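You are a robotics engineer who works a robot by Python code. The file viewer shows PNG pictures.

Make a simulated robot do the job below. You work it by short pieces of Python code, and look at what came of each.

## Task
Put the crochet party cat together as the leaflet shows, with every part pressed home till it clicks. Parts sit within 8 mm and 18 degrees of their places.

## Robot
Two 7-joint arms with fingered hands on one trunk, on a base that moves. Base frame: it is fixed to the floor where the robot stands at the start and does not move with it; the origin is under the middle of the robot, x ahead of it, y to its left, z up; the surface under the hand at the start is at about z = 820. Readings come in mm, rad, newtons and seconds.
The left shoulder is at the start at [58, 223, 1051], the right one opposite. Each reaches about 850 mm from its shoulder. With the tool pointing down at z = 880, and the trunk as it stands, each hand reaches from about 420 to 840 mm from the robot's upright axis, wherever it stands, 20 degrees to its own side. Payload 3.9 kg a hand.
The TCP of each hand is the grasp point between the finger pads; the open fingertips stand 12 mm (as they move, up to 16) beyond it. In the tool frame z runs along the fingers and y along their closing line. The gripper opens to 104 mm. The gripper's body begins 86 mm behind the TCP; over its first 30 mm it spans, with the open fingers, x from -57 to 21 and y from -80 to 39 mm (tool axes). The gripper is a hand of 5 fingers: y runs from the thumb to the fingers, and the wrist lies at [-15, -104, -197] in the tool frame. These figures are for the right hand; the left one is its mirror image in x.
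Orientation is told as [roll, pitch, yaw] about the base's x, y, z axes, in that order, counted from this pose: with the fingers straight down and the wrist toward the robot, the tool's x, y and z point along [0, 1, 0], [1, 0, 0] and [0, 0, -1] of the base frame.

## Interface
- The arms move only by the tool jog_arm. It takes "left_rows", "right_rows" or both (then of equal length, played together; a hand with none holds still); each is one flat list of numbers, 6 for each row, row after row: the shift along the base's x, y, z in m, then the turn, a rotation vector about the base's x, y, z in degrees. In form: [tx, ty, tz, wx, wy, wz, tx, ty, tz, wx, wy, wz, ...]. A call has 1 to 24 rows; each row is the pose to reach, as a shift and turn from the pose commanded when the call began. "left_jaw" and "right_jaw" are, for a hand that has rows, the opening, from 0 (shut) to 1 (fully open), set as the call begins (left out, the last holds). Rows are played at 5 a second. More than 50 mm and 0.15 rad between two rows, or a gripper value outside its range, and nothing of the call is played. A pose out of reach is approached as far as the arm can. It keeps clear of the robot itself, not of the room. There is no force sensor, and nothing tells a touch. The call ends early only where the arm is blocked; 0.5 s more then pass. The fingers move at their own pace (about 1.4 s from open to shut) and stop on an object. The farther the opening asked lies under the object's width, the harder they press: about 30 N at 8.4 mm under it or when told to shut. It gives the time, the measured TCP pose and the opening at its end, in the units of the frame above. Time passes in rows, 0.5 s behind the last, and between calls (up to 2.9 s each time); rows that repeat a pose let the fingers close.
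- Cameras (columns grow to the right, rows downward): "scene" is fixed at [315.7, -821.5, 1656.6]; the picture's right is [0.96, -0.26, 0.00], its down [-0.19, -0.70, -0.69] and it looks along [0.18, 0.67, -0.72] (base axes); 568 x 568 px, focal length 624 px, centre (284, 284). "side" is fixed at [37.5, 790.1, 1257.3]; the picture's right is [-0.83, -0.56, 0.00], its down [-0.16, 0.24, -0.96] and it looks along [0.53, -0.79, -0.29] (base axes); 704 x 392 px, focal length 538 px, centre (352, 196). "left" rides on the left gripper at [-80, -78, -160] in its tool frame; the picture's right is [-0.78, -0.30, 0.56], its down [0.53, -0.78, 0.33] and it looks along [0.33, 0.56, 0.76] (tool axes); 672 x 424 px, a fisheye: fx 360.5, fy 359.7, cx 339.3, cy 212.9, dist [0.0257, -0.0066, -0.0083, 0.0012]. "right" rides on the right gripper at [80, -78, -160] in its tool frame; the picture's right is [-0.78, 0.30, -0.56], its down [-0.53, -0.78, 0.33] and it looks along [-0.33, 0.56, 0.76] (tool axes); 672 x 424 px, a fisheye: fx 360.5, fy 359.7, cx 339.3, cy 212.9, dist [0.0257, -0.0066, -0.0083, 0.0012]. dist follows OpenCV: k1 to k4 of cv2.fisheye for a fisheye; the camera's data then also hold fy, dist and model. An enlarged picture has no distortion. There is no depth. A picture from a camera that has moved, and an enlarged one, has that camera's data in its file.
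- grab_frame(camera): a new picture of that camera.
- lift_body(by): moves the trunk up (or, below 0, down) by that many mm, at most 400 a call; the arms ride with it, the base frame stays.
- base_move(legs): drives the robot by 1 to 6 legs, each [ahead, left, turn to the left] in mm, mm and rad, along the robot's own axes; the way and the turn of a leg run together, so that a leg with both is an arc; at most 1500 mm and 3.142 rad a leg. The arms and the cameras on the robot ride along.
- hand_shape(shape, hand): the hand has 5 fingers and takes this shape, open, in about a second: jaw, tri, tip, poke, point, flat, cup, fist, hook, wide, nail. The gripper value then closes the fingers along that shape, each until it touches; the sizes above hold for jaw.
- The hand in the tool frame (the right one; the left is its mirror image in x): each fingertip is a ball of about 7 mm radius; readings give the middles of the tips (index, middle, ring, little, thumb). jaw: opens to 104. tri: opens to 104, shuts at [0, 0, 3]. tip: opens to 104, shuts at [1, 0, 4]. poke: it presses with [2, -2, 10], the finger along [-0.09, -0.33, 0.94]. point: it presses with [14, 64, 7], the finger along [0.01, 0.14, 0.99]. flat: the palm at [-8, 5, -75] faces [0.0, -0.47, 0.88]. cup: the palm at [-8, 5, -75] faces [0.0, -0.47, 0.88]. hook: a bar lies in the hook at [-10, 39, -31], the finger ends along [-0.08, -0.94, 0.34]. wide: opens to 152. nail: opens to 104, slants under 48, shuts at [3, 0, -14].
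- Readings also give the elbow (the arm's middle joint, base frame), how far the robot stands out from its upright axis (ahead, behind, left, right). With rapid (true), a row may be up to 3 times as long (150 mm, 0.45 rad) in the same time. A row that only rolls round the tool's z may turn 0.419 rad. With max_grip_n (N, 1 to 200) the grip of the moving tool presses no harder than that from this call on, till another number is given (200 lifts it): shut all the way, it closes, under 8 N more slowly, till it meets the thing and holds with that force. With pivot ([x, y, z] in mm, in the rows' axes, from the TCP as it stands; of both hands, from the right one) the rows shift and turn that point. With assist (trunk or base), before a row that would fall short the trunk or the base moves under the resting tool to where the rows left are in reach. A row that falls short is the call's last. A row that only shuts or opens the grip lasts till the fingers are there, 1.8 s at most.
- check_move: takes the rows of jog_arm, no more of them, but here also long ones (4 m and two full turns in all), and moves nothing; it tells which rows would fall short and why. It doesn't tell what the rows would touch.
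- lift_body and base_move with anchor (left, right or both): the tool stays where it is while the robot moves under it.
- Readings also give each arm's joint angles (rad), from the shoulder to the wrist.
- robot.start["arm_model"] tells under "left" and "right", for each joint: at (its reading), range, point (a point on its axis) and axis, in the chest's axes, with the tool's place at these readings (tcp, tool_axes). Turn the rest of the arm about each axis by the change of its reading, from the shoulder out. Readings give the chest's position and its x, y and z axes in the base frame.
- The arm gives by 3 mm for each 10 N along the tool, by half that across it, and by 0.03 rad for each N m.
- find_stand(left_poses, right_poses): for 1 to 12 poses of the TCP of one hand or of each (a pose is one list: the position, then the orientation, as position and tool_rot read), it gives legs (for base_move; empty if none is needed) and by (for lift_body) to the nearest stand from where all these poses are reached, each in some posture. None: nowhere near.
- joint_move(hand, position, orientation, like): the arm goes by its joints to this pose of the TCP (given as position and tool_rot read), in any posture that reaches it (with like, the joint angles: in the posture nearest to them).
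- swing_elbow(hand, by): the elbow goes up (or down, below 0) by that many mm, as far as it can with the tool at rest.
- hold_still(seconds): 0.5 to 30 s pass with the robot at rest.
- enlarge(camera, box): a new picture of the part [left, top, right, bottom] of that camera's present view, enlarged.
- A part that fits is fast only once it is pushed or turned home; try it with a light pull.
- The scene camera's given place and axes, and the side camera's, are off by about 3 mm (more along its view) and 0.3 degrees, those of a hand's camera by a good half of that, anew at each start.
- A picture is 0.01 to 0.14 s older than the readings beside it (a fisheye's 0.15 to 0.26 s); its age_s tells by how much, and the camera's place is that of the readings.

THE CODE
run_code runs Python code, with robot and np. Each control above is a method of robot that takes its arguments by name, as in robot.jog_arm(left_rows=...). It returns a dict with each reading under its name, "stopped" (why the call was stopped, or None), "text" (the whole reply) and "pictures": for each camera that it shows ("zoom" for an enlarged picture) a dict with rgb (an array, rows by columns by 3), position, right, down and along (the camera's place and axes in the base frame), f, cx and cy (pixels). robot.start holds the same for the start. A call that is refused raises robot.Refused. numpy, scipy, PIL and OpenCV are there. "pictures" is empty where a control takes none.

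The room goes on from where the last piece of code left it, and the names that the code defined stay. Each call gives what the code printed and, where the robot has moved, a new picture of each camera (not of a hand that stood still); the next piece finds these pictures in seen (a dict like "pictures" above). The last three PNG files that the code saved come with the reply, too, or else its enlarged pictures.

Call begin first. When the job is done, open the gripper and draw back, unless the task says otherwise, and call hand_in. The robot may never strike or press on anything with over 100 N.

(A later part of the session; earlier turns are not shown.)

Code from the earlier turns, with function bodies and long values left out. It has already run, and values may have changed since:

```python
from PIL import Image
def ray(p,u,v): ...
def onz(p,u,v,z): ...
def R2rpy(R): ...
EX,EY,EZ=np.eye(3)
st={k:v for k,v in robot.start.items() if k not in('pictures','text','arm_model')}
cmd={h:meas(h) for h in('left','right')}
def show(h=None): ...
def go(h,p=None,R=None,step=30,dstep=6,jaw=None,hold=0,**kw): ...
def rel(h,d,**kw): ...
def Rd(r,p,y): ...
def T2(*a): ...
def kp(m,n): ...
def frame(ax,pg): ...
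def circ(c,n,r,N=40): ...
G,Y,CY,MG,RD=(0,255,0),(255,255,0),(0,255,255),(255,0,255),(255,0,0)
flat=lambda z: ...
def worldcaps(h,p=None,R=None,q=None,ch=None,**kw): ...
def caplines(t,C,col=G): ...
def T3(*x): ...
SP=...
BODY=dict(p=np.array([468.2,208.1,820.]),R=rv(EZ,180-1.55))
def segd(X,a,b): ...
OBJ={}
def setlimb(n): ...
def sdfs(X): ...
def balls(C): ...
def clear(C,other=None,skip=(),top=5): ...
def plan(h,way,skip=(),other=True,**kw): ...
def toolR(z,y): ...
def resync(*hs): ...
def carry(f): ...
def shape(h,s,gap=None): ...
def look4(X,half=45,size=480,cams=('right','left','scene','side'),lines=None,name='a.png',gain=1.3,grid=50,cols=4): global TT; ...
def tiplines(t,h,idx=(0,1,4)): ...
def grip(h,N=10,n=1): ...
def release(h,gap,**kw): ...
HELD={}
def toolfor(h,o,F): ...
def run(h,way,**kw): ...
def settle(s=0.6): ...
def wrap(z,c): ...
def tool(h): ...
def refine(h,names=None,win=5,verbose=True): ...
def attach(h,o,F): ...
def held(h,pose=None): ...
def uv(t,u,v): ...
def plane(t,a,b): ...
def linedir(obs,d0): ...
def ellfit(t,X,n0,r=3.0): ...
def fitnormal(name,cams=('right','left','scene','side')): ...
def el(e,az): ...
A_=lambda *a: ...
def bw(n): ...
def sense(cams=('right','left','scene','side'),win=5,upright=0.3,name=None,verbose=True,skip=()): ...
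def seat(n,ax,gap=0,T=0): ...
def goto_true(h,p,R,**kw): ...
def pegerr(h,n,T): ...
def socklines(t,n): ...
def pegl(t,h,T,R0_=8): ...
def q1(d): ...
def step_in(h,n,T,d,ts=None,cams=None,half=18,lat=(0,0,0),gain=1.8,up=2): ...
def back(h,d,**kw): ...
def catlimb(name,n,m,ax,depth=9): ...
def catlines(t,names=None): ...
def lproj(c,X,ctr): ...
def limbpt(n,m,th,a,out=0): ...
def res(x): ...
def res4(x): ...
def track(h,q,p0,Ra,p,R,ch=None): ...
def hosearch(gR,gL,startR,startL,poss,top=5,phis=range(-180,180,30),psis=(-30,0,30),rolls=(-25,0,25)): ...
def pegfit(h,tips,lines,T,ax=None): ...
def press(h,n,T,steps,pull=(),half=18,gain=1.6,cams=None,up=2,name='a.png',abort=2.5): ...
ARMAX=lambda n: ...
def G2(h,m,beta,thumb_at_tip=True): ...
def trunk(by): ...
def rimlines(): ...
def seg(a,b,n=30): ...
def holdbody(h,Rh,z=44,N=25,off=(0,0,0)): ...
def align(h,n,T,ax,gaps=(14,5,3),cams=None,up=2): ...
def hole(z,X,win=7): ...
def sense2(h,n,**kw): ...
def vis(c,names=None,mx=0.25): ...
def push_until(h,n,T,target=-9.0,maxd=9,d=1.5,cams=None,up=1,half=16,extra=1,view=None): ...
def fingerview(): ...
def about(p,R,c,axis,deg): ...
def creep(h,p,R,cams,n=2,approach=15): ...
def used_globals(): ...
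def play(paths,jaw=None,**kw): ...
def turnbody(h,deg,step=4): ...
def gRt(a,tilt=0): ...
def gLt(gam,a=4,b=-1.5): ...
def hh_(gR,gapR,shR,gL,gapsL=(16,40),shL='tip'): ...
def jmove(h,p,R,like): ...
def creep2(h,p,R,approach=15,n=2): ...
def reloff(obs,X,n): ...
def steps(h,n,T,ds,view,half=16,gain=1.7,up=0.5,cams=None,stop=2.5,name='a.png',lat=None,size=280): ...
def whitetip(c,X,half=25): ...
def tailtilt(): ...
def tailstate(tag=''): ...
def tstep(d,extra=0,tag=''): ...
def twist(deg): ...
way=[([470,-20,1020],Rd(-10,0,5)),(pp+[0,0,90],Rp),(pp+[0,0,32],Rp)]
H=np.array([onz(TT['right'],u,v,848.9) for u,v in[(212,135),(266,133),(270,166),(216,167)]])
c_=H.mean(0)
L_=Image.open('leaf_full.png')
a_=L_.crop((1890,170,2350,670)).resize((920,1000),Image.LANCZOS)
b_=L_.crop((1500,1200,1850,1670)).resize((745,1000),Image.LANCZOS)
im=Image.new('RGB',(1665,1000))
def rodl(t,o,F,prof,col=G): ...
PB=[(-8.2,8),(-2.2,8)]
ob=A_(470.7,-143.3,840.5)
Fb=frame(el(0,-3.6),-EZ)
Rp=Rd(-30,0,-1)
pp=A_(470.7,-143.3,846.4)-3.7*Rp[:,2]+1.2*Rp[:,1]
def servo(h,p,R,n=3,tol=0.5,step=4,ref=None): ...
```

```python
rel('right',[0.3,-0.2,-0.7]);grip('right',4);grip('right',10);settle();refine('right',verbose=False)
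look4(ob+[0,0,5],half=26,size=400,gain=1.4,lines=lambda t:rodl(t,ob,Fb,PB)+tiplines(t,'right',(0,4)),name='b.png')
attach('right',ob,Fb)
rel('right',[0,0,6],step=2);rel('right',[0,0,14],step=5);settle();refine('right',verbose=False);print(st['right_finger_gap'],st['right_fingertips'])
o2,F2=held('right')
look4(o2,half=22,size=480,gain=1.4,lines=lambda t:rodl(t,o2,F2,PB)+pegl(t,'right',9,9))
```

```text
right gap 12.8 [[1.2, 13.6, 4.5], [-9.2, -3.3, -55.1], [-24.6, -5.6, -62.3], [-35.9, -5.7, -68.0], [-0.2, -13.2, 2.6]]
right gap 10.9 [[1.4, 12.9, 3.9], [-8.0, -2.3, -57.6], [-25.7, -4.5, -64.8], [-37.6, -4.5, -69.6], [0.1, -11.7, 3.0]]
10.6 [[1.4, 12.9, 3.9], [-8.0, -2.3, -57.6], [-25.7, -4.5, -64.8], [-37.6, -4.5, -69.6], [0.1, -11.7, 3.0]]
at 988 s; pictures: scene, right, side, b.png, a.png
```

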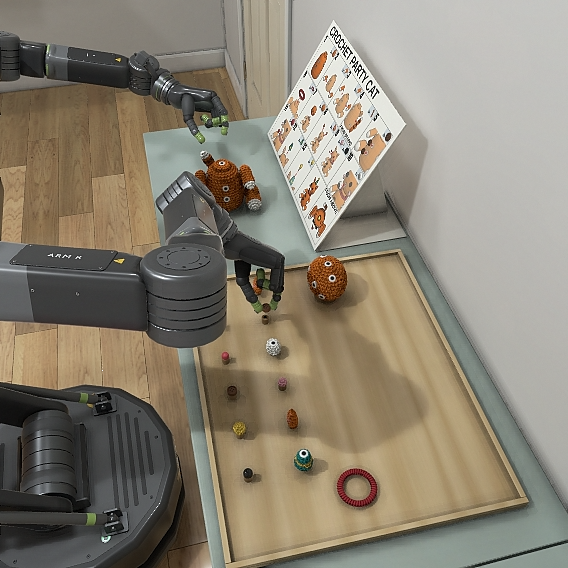

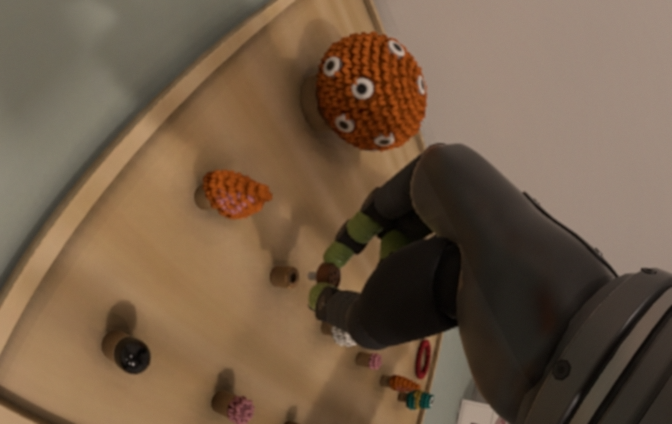

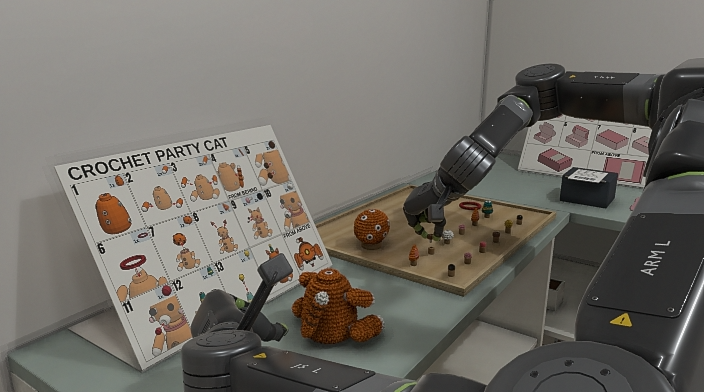

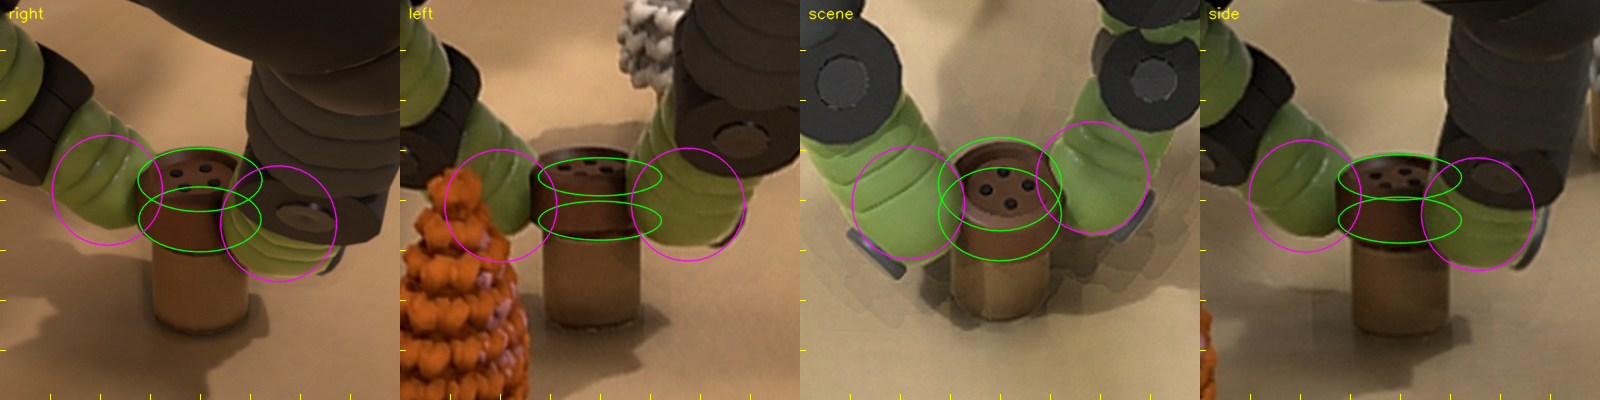

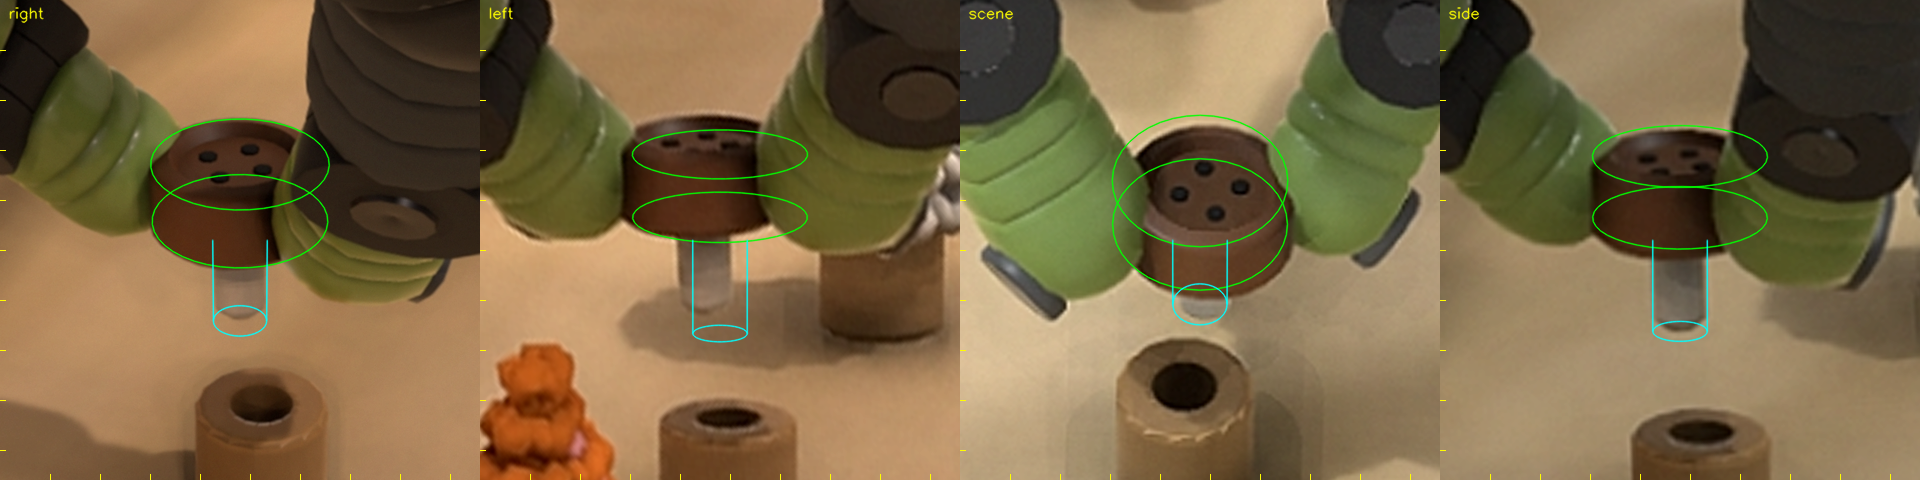

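```python
XT=T2((TT['right'],240,310),(TT['scene'],243,306),(TT['side'],240,324));print(F2.T@(XT-o2))
oo,d_=ray(TT['right'],240,310);XT=oo+d_*((XT-oo)@d_);TB_=8.0
attach('right',XT-TB_*F2[:,1],F2);print(HELD['right']);OBJ.pop('btn1')
LEFTAX=A_(0,1,0)
pI,RI=toolfor('right',*seat('btnU',BODY['R']@LEFTAX,25,TB_));print(pI,np.degrees(R2rpy(RI)))
for n_ in('btnU','btnD'):
    p,R=toolfor('right',*seat(n_,BODY['R']@LEFTAX,-8,TB_));print(n_,np.degrees(R2rpy(R)),clear(worldcaps('right',p,R)))
Rn=Rd(-12,0,-3);c0=BODY['p']+[0,0,99.5]
wayL=[(cmd['left'][0]+[0,10,70],cmd['left'][1]),(c0+[0,40,75],Rn),(c0+[0,8,40],Rn),(c0-3.5*Rn[:,2],Rn)]
qL=plan('left',wayL,gap=50,shape='tri')
wayR=[(cmd['right'][0]+[0,0,90],cmd['right'][1]),([470,0,980],Rd(10,0,0)),(pI+[0,-50,40],RI),(pI,RI)]
plan('right',wayR,other=worldcaps('left',*wayL[-1],qL,gap=30,shape='tri'))
```

```text
[ 0.31  8.46 -0.66]
(array([ 2.08, -0.17,  9.94]), array([[-0.04,  0.49,  0.87],
       [ 1.  ,  0.  ,  0.04],
       [ 0.02,  0.87, -0.49]]))
[466.51 129.05 896.96] [47.85 -2.42 -2.41]
btnU [47.85 -2.42 -2.41] [(1.0, 'body', 't0'), (15.8, 'cat_armL', 'f0'), (22.8, 'cat_armR', 't4'), (43.6, 'cat_legR', 't4'), (44.0, 'cat_legL', 't0')]
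btnD [54.36 -2.49 -2.69] [(0.6, 'body', 't0'), (17.2, 'cat_armL', 'f0'), (25.1, 'cat_legL', 'f0'), (27.3, 'cat_armR', 'th'), (28.6, 'table', 'f3')]
left [473.35 350.86 976.7 ] ik True mg 0.29 [(65.1, 'cat_tail', 't4'), (93.0, 'table', 'f3'), (99.3, 'body', 't4'), (115.2, 'cat_armR', 't4')]
left [470.75 247.39 994.56] ik False mg 0.00 [(59.6, 'cat_tail', 't4'), (70.2, 'body', 't0'), (83.0, 'cat_armR', 't4'), (83.1, 'cat_armL', 't0')]
left [470.75 215.39 959.56] ik False mg 0.00 [(31.1, 'body', 't1'), (41.2, 'cat_armL', 't1'), (41.3, 'cat_armR', 't4'), (46.2, 'cat_tail', 't4')]
left [470.79 208.12 922.98] ik False mg 0.00 [(6.2, 'cat_armL', 't1'), (6.3, 'body', 't1'), (6.3, 'cat_armR', 't4'), (33.3, 'cat_tail', 'f2')]
left hand would fall short: row 2, 3, 4 (row 2: joint 3, 7 at its end (1 is at the shoulder); short by 72.0 mm and 0.559 rad; another posture of the arm reaches the last pose; with assist the robot looks for a place from which the rows are in reach)
right [ 471.77 -140.03  959.42] ik True mg 0.21 [(45.3, 'head', 'f0'), (54.3, 'tray', 't0'), (54.6, 'ear1', 'th'), (60.3, 'table', 't0')]
right [470.   0. 980.] ik True mg 0.26 [(70.6, 'OTHER', 'cam'), (86.1, 'ear1', 't0'), (86.2, 'head', 'f0'), (120.6, 'chk1', 't4')]
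right [466.51  79.05 936.96] ik True mg 0.47 [(80.4, 'OTHER', 'cam'), (91.7, 'ear1', 'palm'), (93.4, 'body', 't4'), (96.4, 'cat_armL', 't0')]
right [466.51 129.05 896.96] ik True mg 0.53 [(33.1, 'body', 't0'), (42.1, 'cat_armL', 't0'), (43.7, 'cat_armR', 't4'), (56.8, 'OTHER', 't0')]
every row is in reach
at 988 s; pictures: scene, side
```

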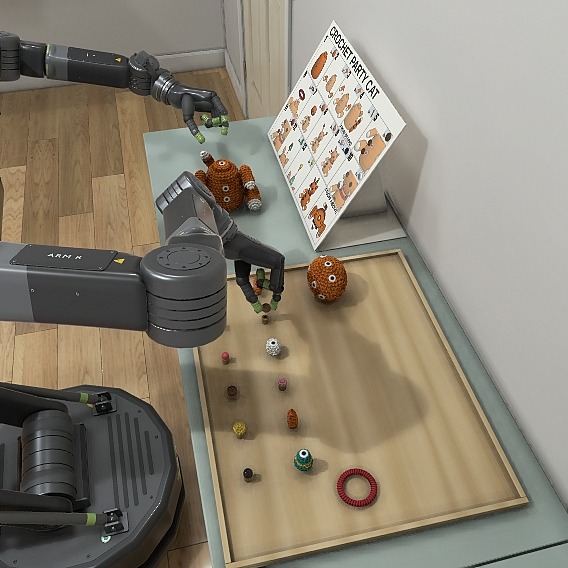

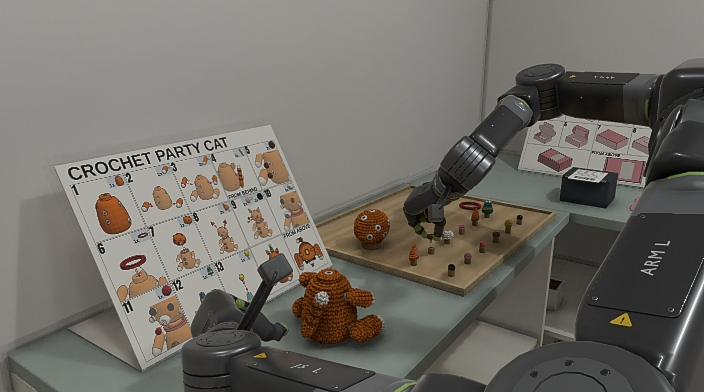

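```python
wayL=[(A_(460,365,900),Rd(-8,-30,-8)),([470,350,985],Rd(-10,-15,-10)),(c0+[0,40,75],Rn)]
plan('left',wayL+[(c0+[0,8,40],Rn),(c0-3.5*Rn[:,2],Rn)],gap=50,shape='tri')
run('left',wayL[:1],step=20,dstep=4);settle();show('left')
if st['left_joint angles'][5]<0 and st['left_joint angles'][4]>-1.3:
    run('left',wayL[1:],step=20,dstep=5);shape('left','tri',50);settle();show('left');sense()
```

```text
left [460. 365. 900.] ik True mg 0.07 [(53.3, 'table', 't4'), (66.0, 'cat_tail', 't4'), (94.2, 'body', 't4'), (113.7, 'cat_armR', 't4')]
left [470. 350. 985.] ik True mg 0.00 [(76.3, 'table', 't4'), (84.4, 'cat_tail', 't0'), (108.1, 'body', 't0'), (130.6, 'cat_armL', 't0')]
left [470.75 247.39 994.56] ik True mg 0.09 [(61.0, 'cat_tail', 't4'), (70.2, 'body', 't0'), (83.0, 'cat_armR', 't4'), (83.1, 'cat_armL', 't0')]
left [470.75 215.39 959.56] ik True mg 0.02 [(31.1, 'body', 't1'), (41.2, 'cat_armL', 't1'), (41.3, 'cat_armR', 't4'), (46.2, 'cat_tail', 't4')]
left [470.79 208.12 922.98] ik True mg 0.00 [(6.2, 'cat_armL', 't1'), (6.3, 'body', 't1'), (6.3, 'cat_armR', 't4'), (33.3, 'cat_tail', 'f2')]
every row is in reach
left p [460.8 364.8 898.7] err [ 0.8 -0.2 -1.3] rerr [ 0.03 -0.03 -0.  ] gap 35.4 q [-0.69  1.49  0.3   2.07 -0.09 -0.23  1.61]
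left p [471.9 245.3 994.5] err [ 1.15 -2.09 -0.06] rerr [ 0.04  0.23 -0.04] gap 49.9 q [-0.83  2.03  0.84  2.07  1.34 -0.79  1.06]
seen left:neck scene:neck scene:btnU scene:btnD +12 static
body [470.76 207.3  820.11] rpy [  0.    -0.03 -93.17] moved [ 0.01 -0.09  0.05 -0.01 -0.02  0.01] {'right': [1.19, 0.05, -0.12], 'left': [1.48, -1.49, 0.9]}
at 998 s; pictures: scene, left, side, z.png
```

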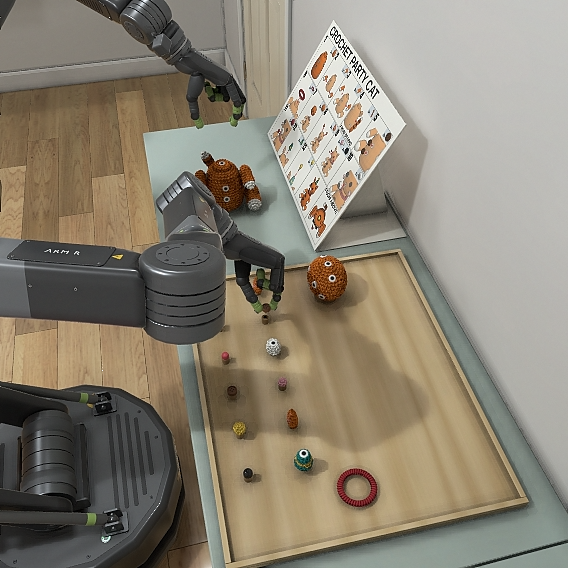

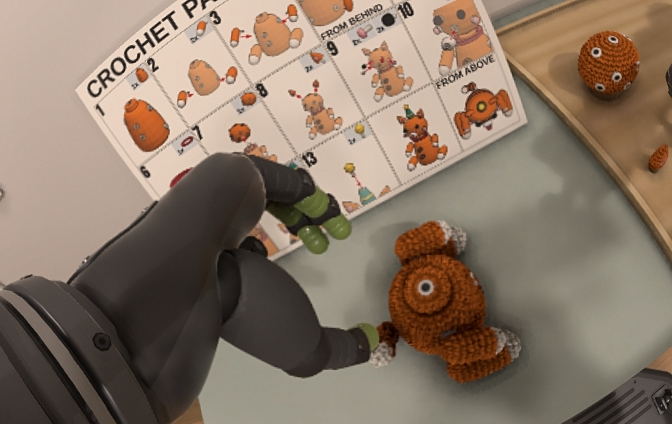

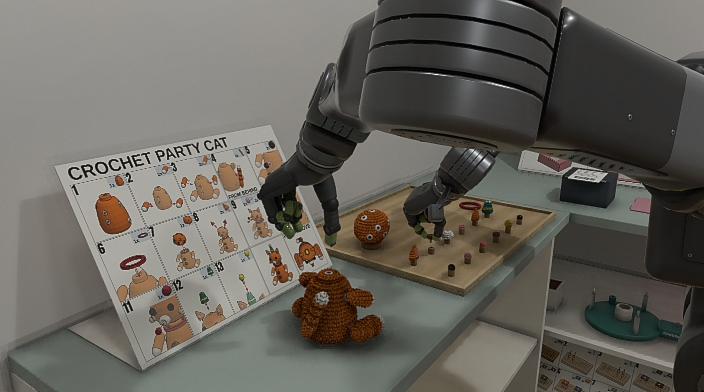

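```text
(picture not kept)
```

```python
c0=BODY['p']+[0,0,99.8]
plan('left',[(c0+[0,8,40],Rn),(c0-3.5*Rn[:,2],Rn)])
go('left',c0+[0,8,40],Rn,step=15);settle();sense(verbose=False);show('left')
def holdneck(h,Rn,down=5,N=18):
    c_=BODY['p']+[0,0,99.8];creep(h,c_-3.5*Rn[:,2],Rn,cams=(h,'scene','side'),n=1,approach=15)
    grip(h,5);grip(h,N);rel(h,[0,0,-down],step=2);settle();sense(upright=0.5);show(h)
holdneck('left',Rn)
```

```text
left [470.76 215.3  959.91] ik True mg 0.22 [(31.5, 'body', 't1'), (41.4, 'cat_armR', 't4'), (41.7, 'cat_armL', 't1'), (46.3, 'cat_tail', 't4')]
left [470.79 208.02 923.33] ik True mg 0.11 [(6.2, 'cat_armR', 't4'), (6.5, 'body', 't1'), (6.8, 'cat_armL', 't1'), (34.3, 'cat_tail', 't4')]
every row is in reach
left p [470.9 213.8 959.5] err [ 0.14 -1.5  -0.41] rerr [ 0.04  0.23 -0.04] gap 50.0 q [-0.89  2.13  0.79  2.11  1.17 -0.73  1.29]
err [ 0.   -0.64 -0.62]
final err [-0.23 -0.49  0.07]
left gap 28.6 [[-8.8, 17.6, 5.3], [9.3, 26.5, 3.0], [25.5, -6.5, -63.5], [37.0, -6.9, -69.6], [-0.8, -23.9, 3.6]]
left gap 26.6 [[-7.5, 18.7, 4.0], [9.1, 21.3, 2.5], [25.6, -5.2, -65.4], [36.9, -5.8, -69.5], [0.9, -20.4, 2.5]]
seen left:neck scene:neck scene:btnU scene:btnD +10 static
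body [470.78 207.82 820.26] rpy [ -0.03  -0.07 -94.65] moved [ 0.04  0.59  0.12 -0.03  0.03 -1.51] {'right': [0.63, -0.3, -0.09], 'left': [1.06, -0.76, 2.97]}
left p [469.6 206.9 921.9] err [ 0.33 -1.57  2.59] rerr [-0.27 -0.16 -0.17] gap 26.7 q [-0.93  2.2   0.69  2.11  0.97 -0.63  1.5 ]
at 1010 s; pictures: scene, left, side, z.png
```

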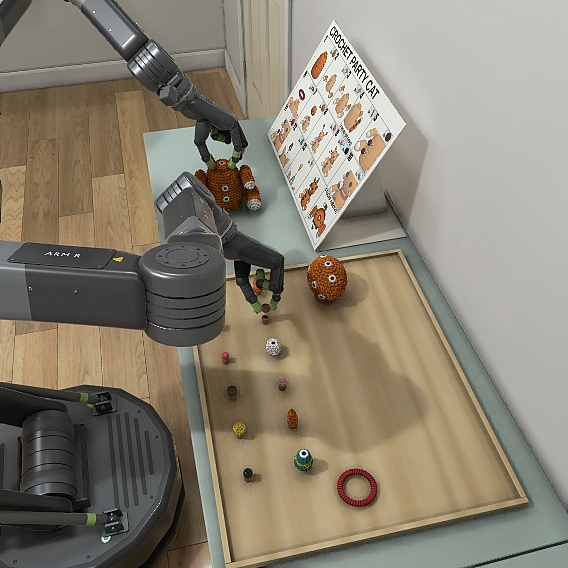

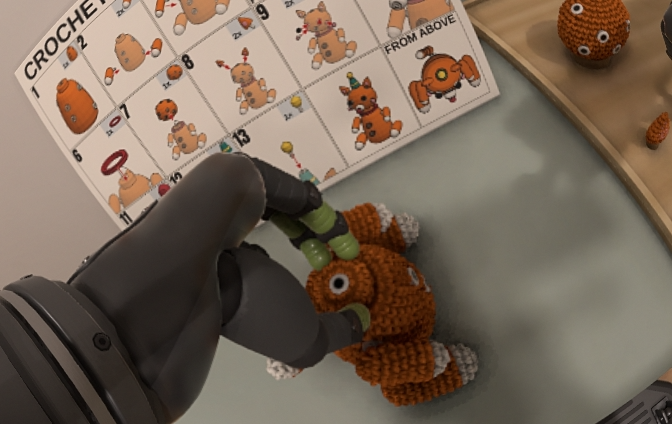

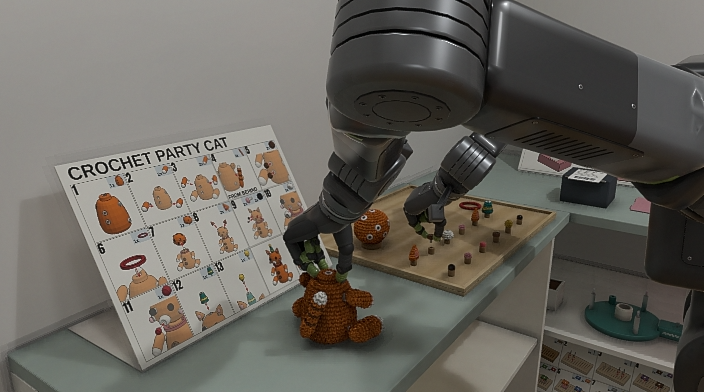

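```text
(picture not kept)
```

```python
rel('left',[0,0,-2.5],step=2)
pI,RI=toolfor('right',*seat('btnD',BODY['R']@LEFTAX,25,TB_))
wayR=[(cmd['right'][0]+[0,0,90],cmd['right'][1]),([470,-20,980],Rd(15,0,0)),(pI+[0,-50,45],RI),(pI,RI)]
p,R=toolfor('right',*seat('btnD',BODY['R']@LEFTAX,-8,TB_))
plan('right',wayR+[(p,R)])
run('right',wayR[:3],step=22,dstep=6);settle();show('right');print(st['right_elbow'])
sense(upright=0.5,verbose=False);goto_true('right',pI,RI,step=12);settle();sense(upright=0.5,name='b.png');pegerr('right','btnD',TB_)
o2,F2=held('right')
look4(o2+F2[:,1]*14,half=28,size=480,gain=1.6,lines=lambda t:rodl(t,o2,F2,PB)+pegl(t,'right',TB_)+socklines(t,'btnD'))
```

```text
right [ 471.77 -140.03  959.42] ik True mg 0.22 [(45.8, 'head', 'f0'), (54.1, 'ear1', 'th'), (54.6, 'tray', 't0'), (60.6, 'table', 't0')]
right [470. -20. 980.] ik True mg 0.30 [(87.4, 'ear1', 't0'), (87.6, 'head', 'f0'), (88.1, 'OTHER', 'cam'), (120.7, 'chk1', 't4')]
right [464.08  74.43 913.51] ik True mg 0.45 [(58.8, 'ear1', 'palm'), (69.6, 'rim', 'f3'), (77.4, 'table', 'f3'), (81.1, 'tray', 'f3')]
right [464.08 124.43 868.51] ik True mg 0.56 [(32.4, 'table', 'f3'), (33.0, 'body', 't0'), (44.2, 'cat_legR', 't4'), (44.9, 'cat_legL', 't0')]
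right [466.74 157.14 865.02] ik True mg 0.70 [(0.7, 'body', 't0'), (18.0, 'cat_armL', 'f0'), (25.5, 'cat_legL', 'f0'), (26.5, 'cat_armR', 'th')]
every row is in reach
right p [463.6  75.5 911.9] err [-0.48  1.07 -1.61] rerr [ 0.02  0.19 -0.07] gap 10.6 q [ 1.04  0.56 -1.39  2.    0.23 -0.82  2.1 ]
[272.2, -378.2, 999.9]
seen right:neck right:btnU right:btnD left:neck scene:neck scene:btnU scene:btnD +4 static
body [470.9  207.45 820.14] rpy [  0.06  -0.09 -94.24] moved [ 0.2  -0.14  0.01 -0.06 -0.11 -0.16] {'right': [0.45, -1.93, 0.71], 'left': [1.22, -0.82, 5.2]}
gap 25.85 lateral [0.22 0.06 0.67] angle 0.4 ax in body [ 0.01  1.   -0.  ]
at 1019 s; pictures: scene, right, side, z.png, b.png, a.png
```

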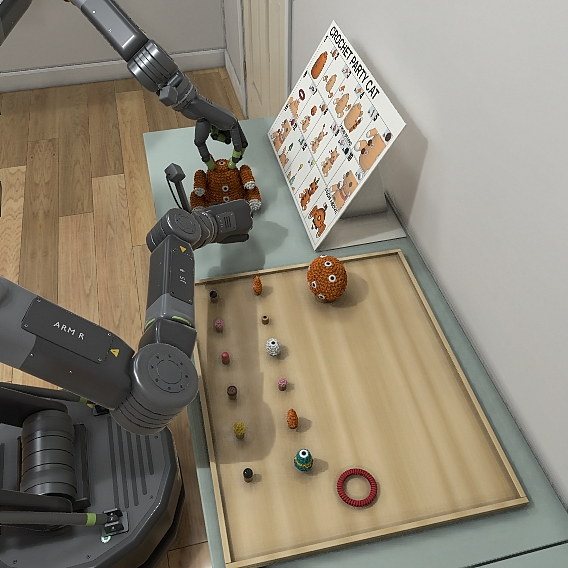

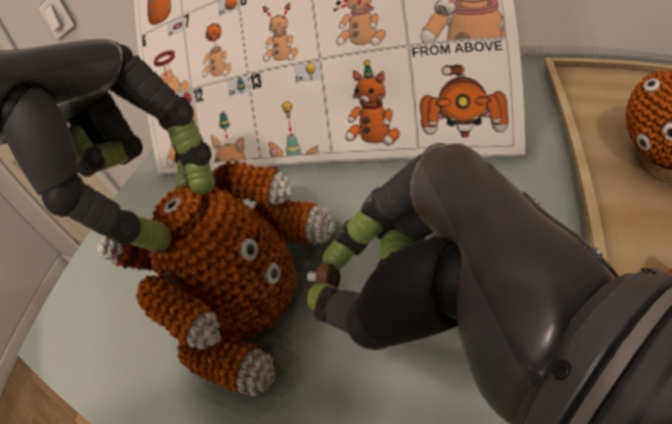

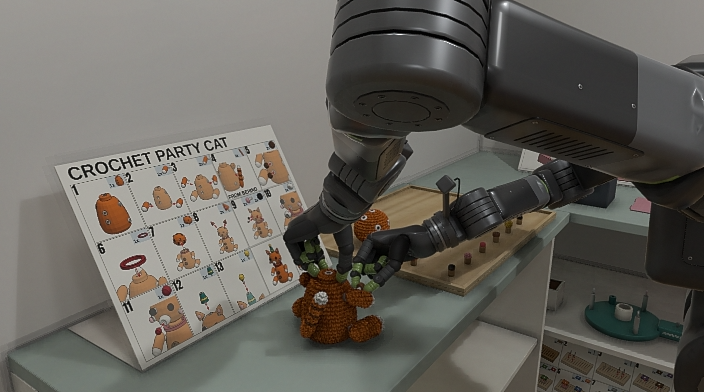

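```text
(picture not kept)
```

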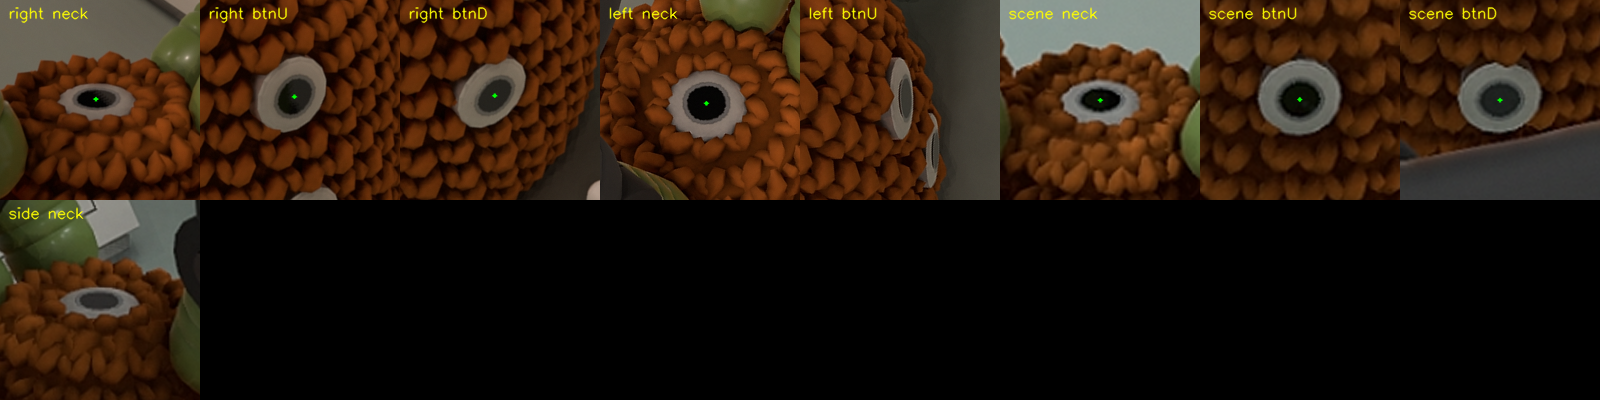

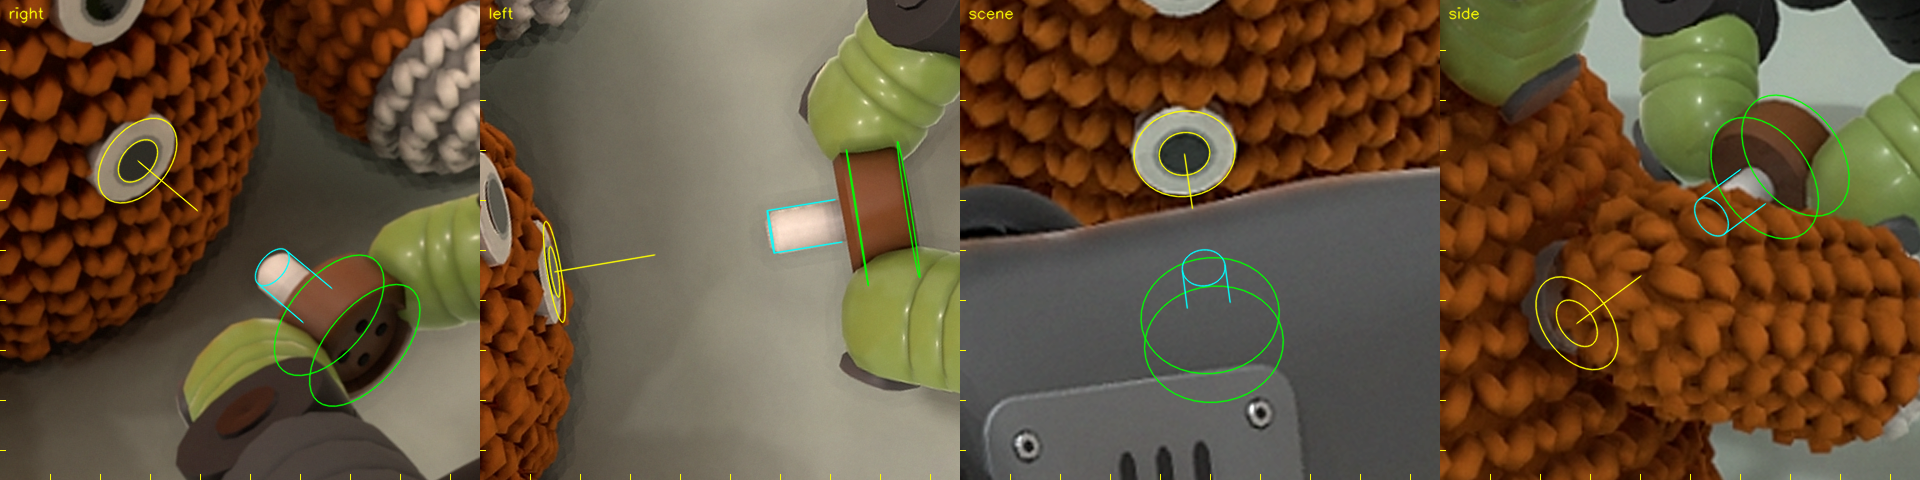

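```python
align('right','btnD',TB_,LEFTAX,gaps=(10,5,3),cams=('right','left','scene'),up=0.5)
def pairlook(h,n,T,half=15,size=500,cams=('right','left'),gain=1.7):
    look4(bw(n)[0]+bw(n)[1]*3,half=half,size=size,cams=cams,lines=lambda t:socklines(t,n)[:2]+pegl(t,h,T),gain=gain)
pairlook('right','btnD',TB_)
```

```text
gap 10.08 lateral [-0.28 -0.01 -0.29] angle 0.3 ax in body [0.   1.   0.01]
gap 3.85 lateral [ 0.05 -0.04 -0.33] angle 0.1 ax in body [ 0.  1. -0.]
gap 4.25 lateral [ 0.15 -0.04 -0.3 ] angle 0.4 ax in body [-0.  1. -0.]
at 1022 s; pictures: scene, right, side, z.png, a.png
```

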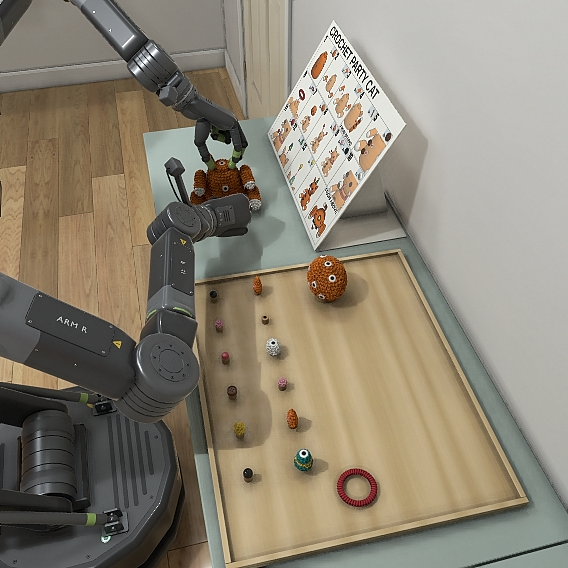

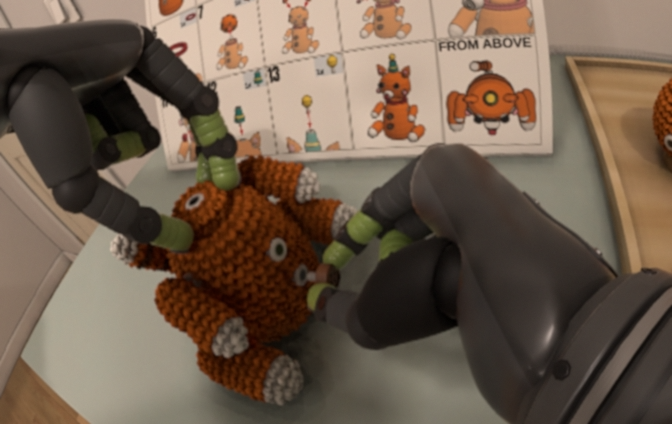

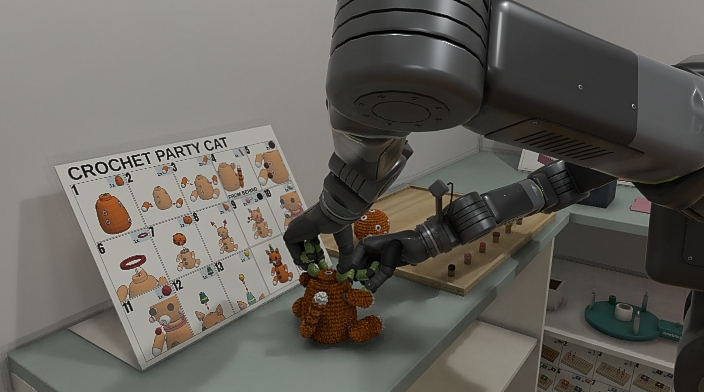

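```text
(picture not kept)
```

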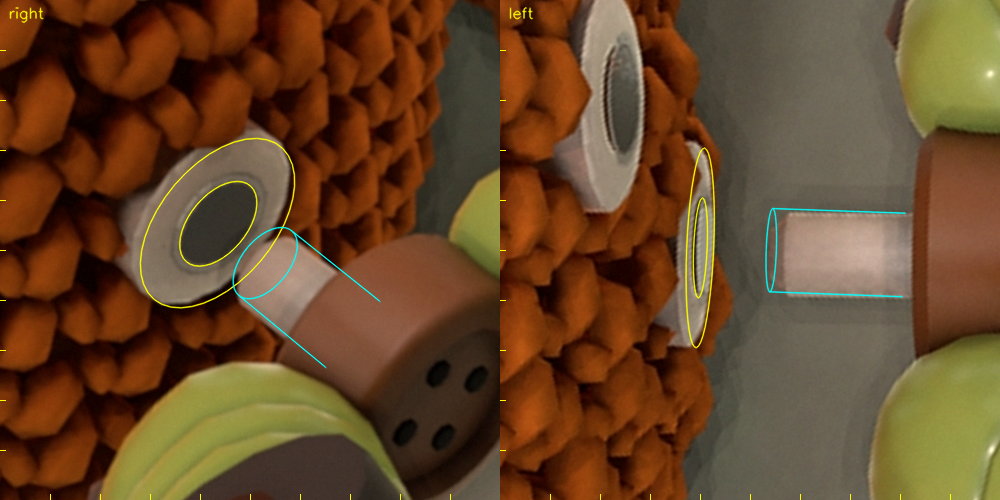

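```python
steps('right','btnD',TB_,[2.5,2.5,2.5,2.5,1.5,1.5,1.5],('left','right'),half=15,size=260,cams=('right','left'),lat=A_(0,0,0.2))
```

```text
cmd 1.8 gap 1.28 socket moved -0.09 hand lag -0.40 grip 10.6
cmd -0.7 gap -1.64 socket moved -0.49 hand lag -0.41 grip 11.7
cmd -3.2 gap -3.85 socket moved -0.35 hand lag -0.27 grip 11.5
cmd -5.7 gap -6.88 socket moved -0.44 hand lag -0.71 grip 11.6
cmd -7.2 gap -8.14 socket moved -0.45 hand lag -0.45 grip 11.1
cmd -8.7 gap -8.60 socket moved -0.55 hand lag 0.69 grip 11.2
cmd -10.2 gap -8.68 socket moved -0.53 hand lag 2.08 grip 11.2
at 1030 s; pictures: scene, right, side, z.png, a.png
```

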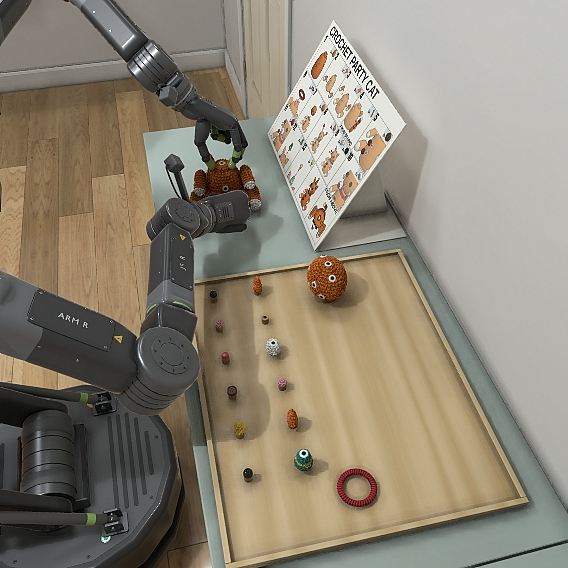

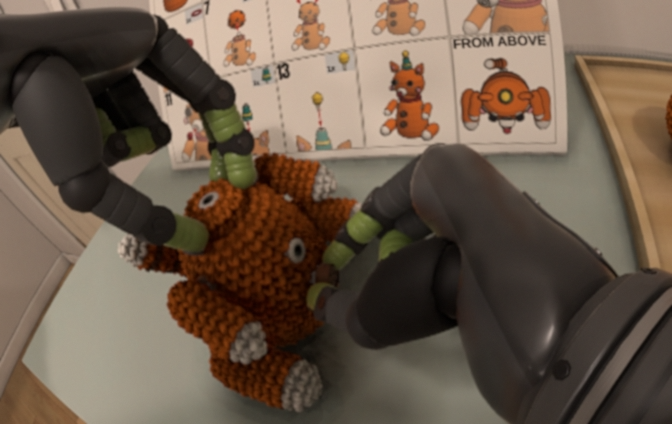

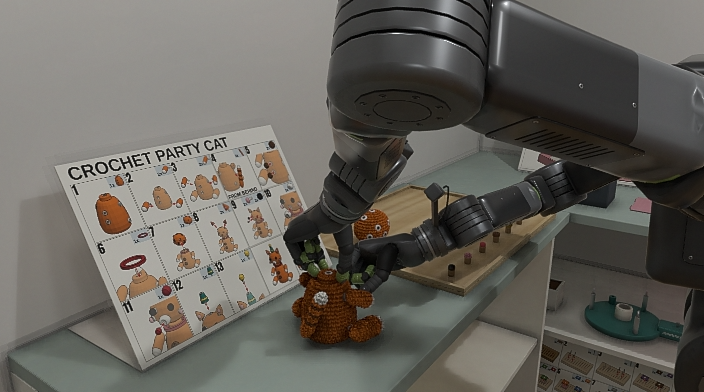

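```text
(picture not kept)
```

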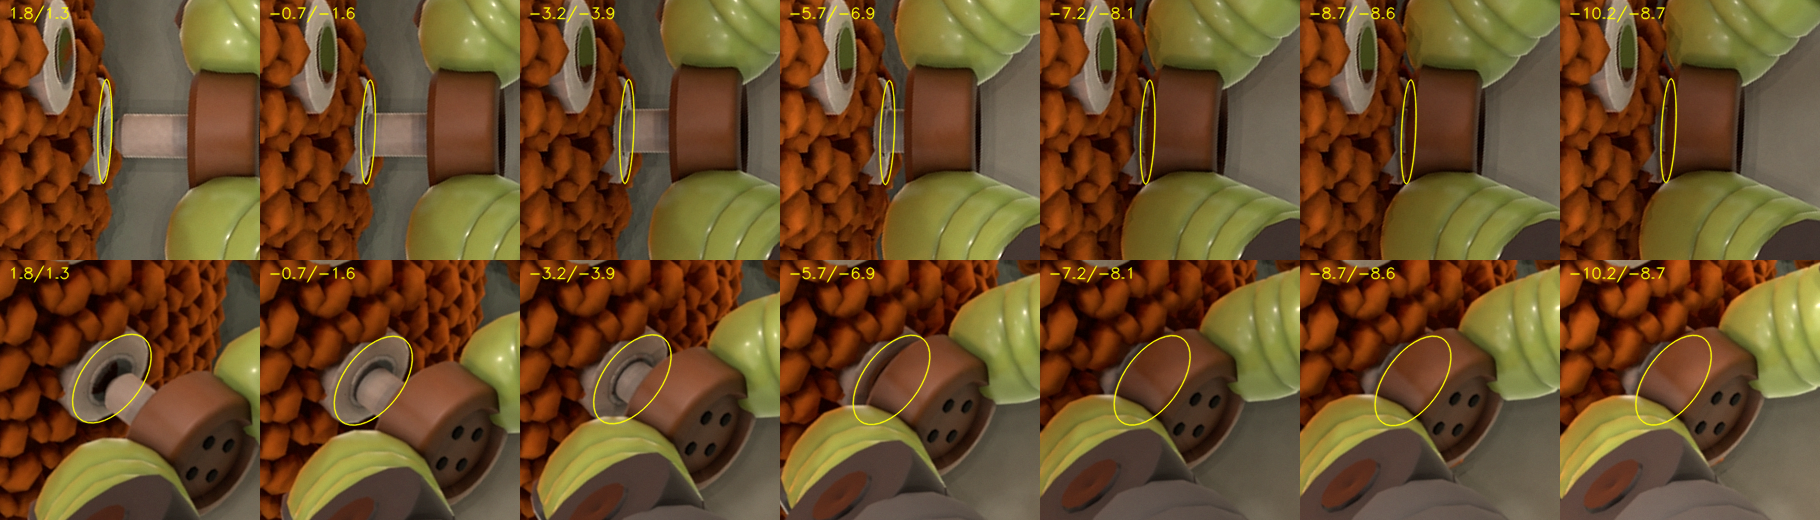

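```python
steps('right','btnD',TB_,[1.5,-2.5,-2,-1.5,-1.5],('left',),half=15,size=300,cams=('right','left'))
```

```text
cmd -10.2 gap -8.67 socket moved 0.17 hand lag 1.33 grip 11.2
cmd -7.7 gap -8.71 socket moved 0.09 hand lag -1.13 grip 11.2
cmd -5.7 gap -8.18 socket moved 0.14 hand lag -2.64 grip 11.1
cmd -4.2 gap -7.27 socket moved -0.02 hand lag -3.07 grip 11.1
cmd -2.7 gap -4.95 socket moved 0.14 hand lag -2.41 grip 11.1
at 1035 s; pictures: scene, right, side, z.png, a.png
```

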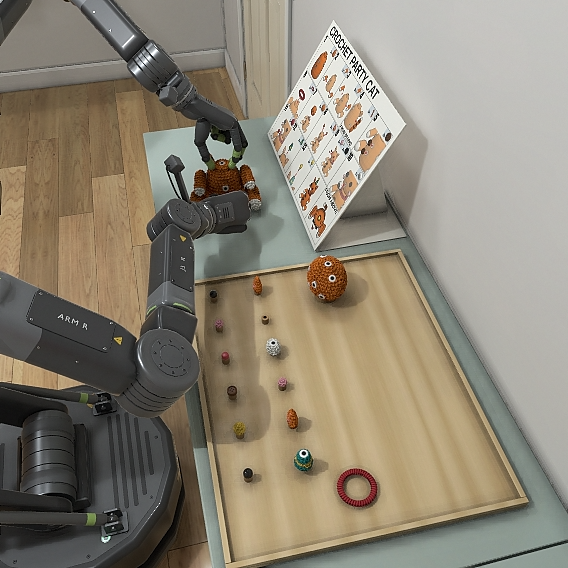

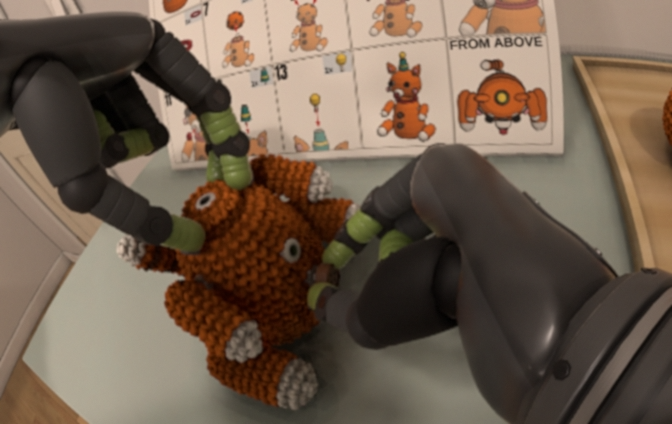

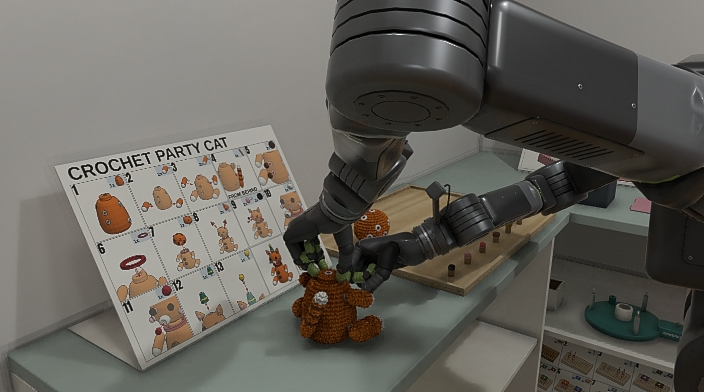

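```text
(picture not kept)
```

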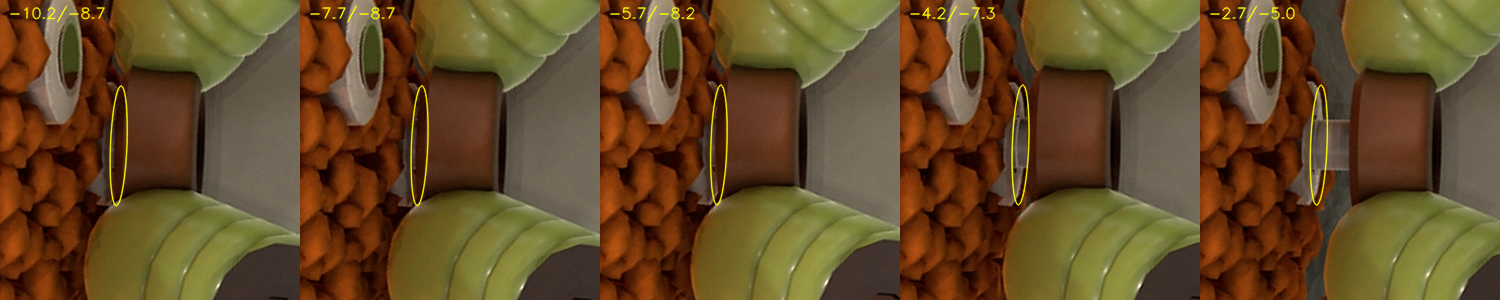

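```python
s_,nn=bw('btnD');rel('right',-nn*4.3,step=2);settle();release('right',26);settle();rel('right',nn*17,step=5)
rel('left',[0,0,-3.5],step=2)
grip('right',10);settle();sense(upright=0.5,skip=('btnD',));show()
def tipmid(h): return tool(h)[0]+tool(h)[1]@((np.array(st[h+'_fingertips'][0])+np.array(st[h+'_fingertips'][4]))/2)
def pokeerr(h,n):
    s_,nn=bw(n);d=tipmid(h)-s_;lat=d-(d@nn)*nn;print('tips %.1f out, lateral'%(d@nn),lat);return d@nn,lat
pokeerr('right','btnD')
look4(s_+nn*14,half=24,size=500,cams=('right','left'),gain=1.6,lines=lambda t:socklines(t,'btnD')[:1]+tiplines(t,'right',(0,4)))
```

```text
right gap 0.0 [[3.7, 4.9, 3.7], [-7.8, -3.3, -54.8], [-24.6, -6.0, -62.5], [-36.2, -7.0, -67.9], [0.0, -4.2, 2.7]]
seen right:neck right:btnU left:neck scene:neck scene:btnU +3 static
body [471.04 207.62 820.13] rpy [ -0.    -0.03 -93.84] moved [ 0.17  0.16  0.18  0.09 -0.01  0.17] {'right': [0.79, -1.38, 0.78], 'left': [0.97, -1.07, 9.25]}
left p [469.9 206.6 921.5] err [ 0.63 -1.87  8.19] rerr [-0.28 -0.33 -0.17] gap 26.5 q [-0.92  2.22  0.66  2.1   0.96 -0.61  1.52]
right p [465.6 143.8 866.5] err [-0.22  1.21 -0.12] rerr [-0.06  0.15 -0.  ] gap 0.0 q [ 0.97  0.34 -1.43  1.79  0.1  -0.8   2.13]
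tips 21.8 out, lateral [0.4 0.4 4. ]
at 1043 s; pictures: scene, right, side, z.png, a.png
```

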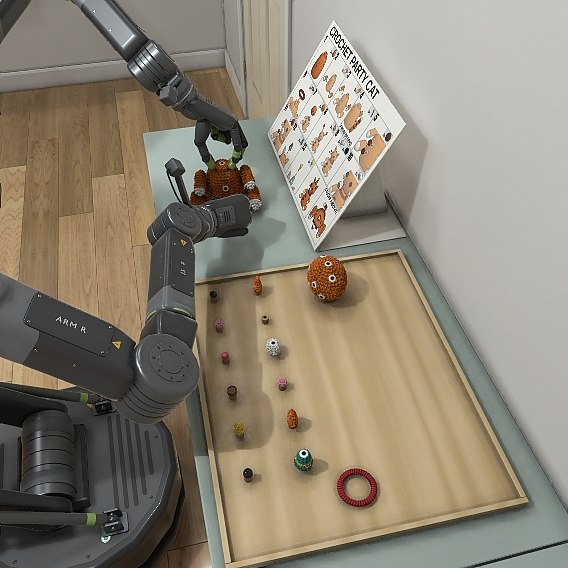

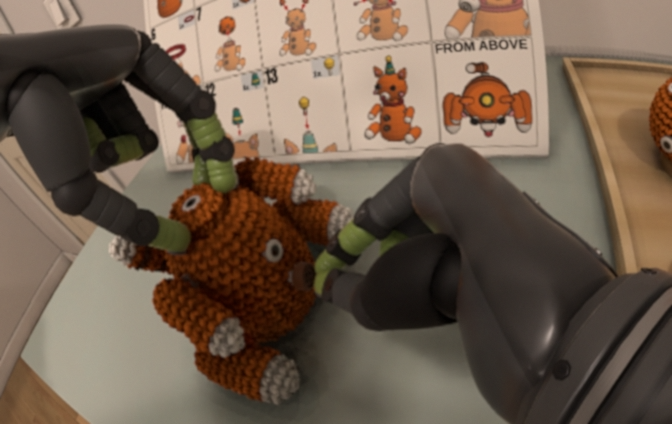

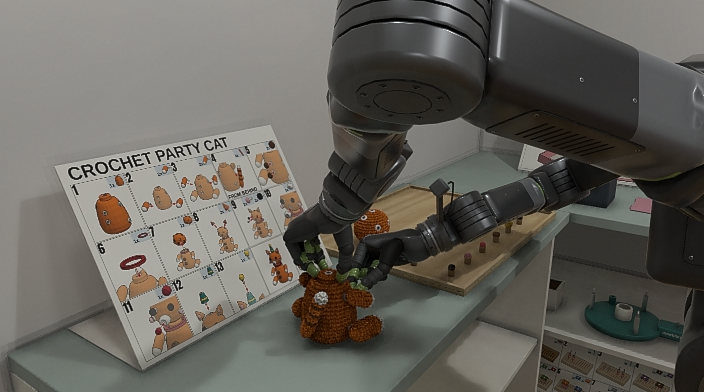

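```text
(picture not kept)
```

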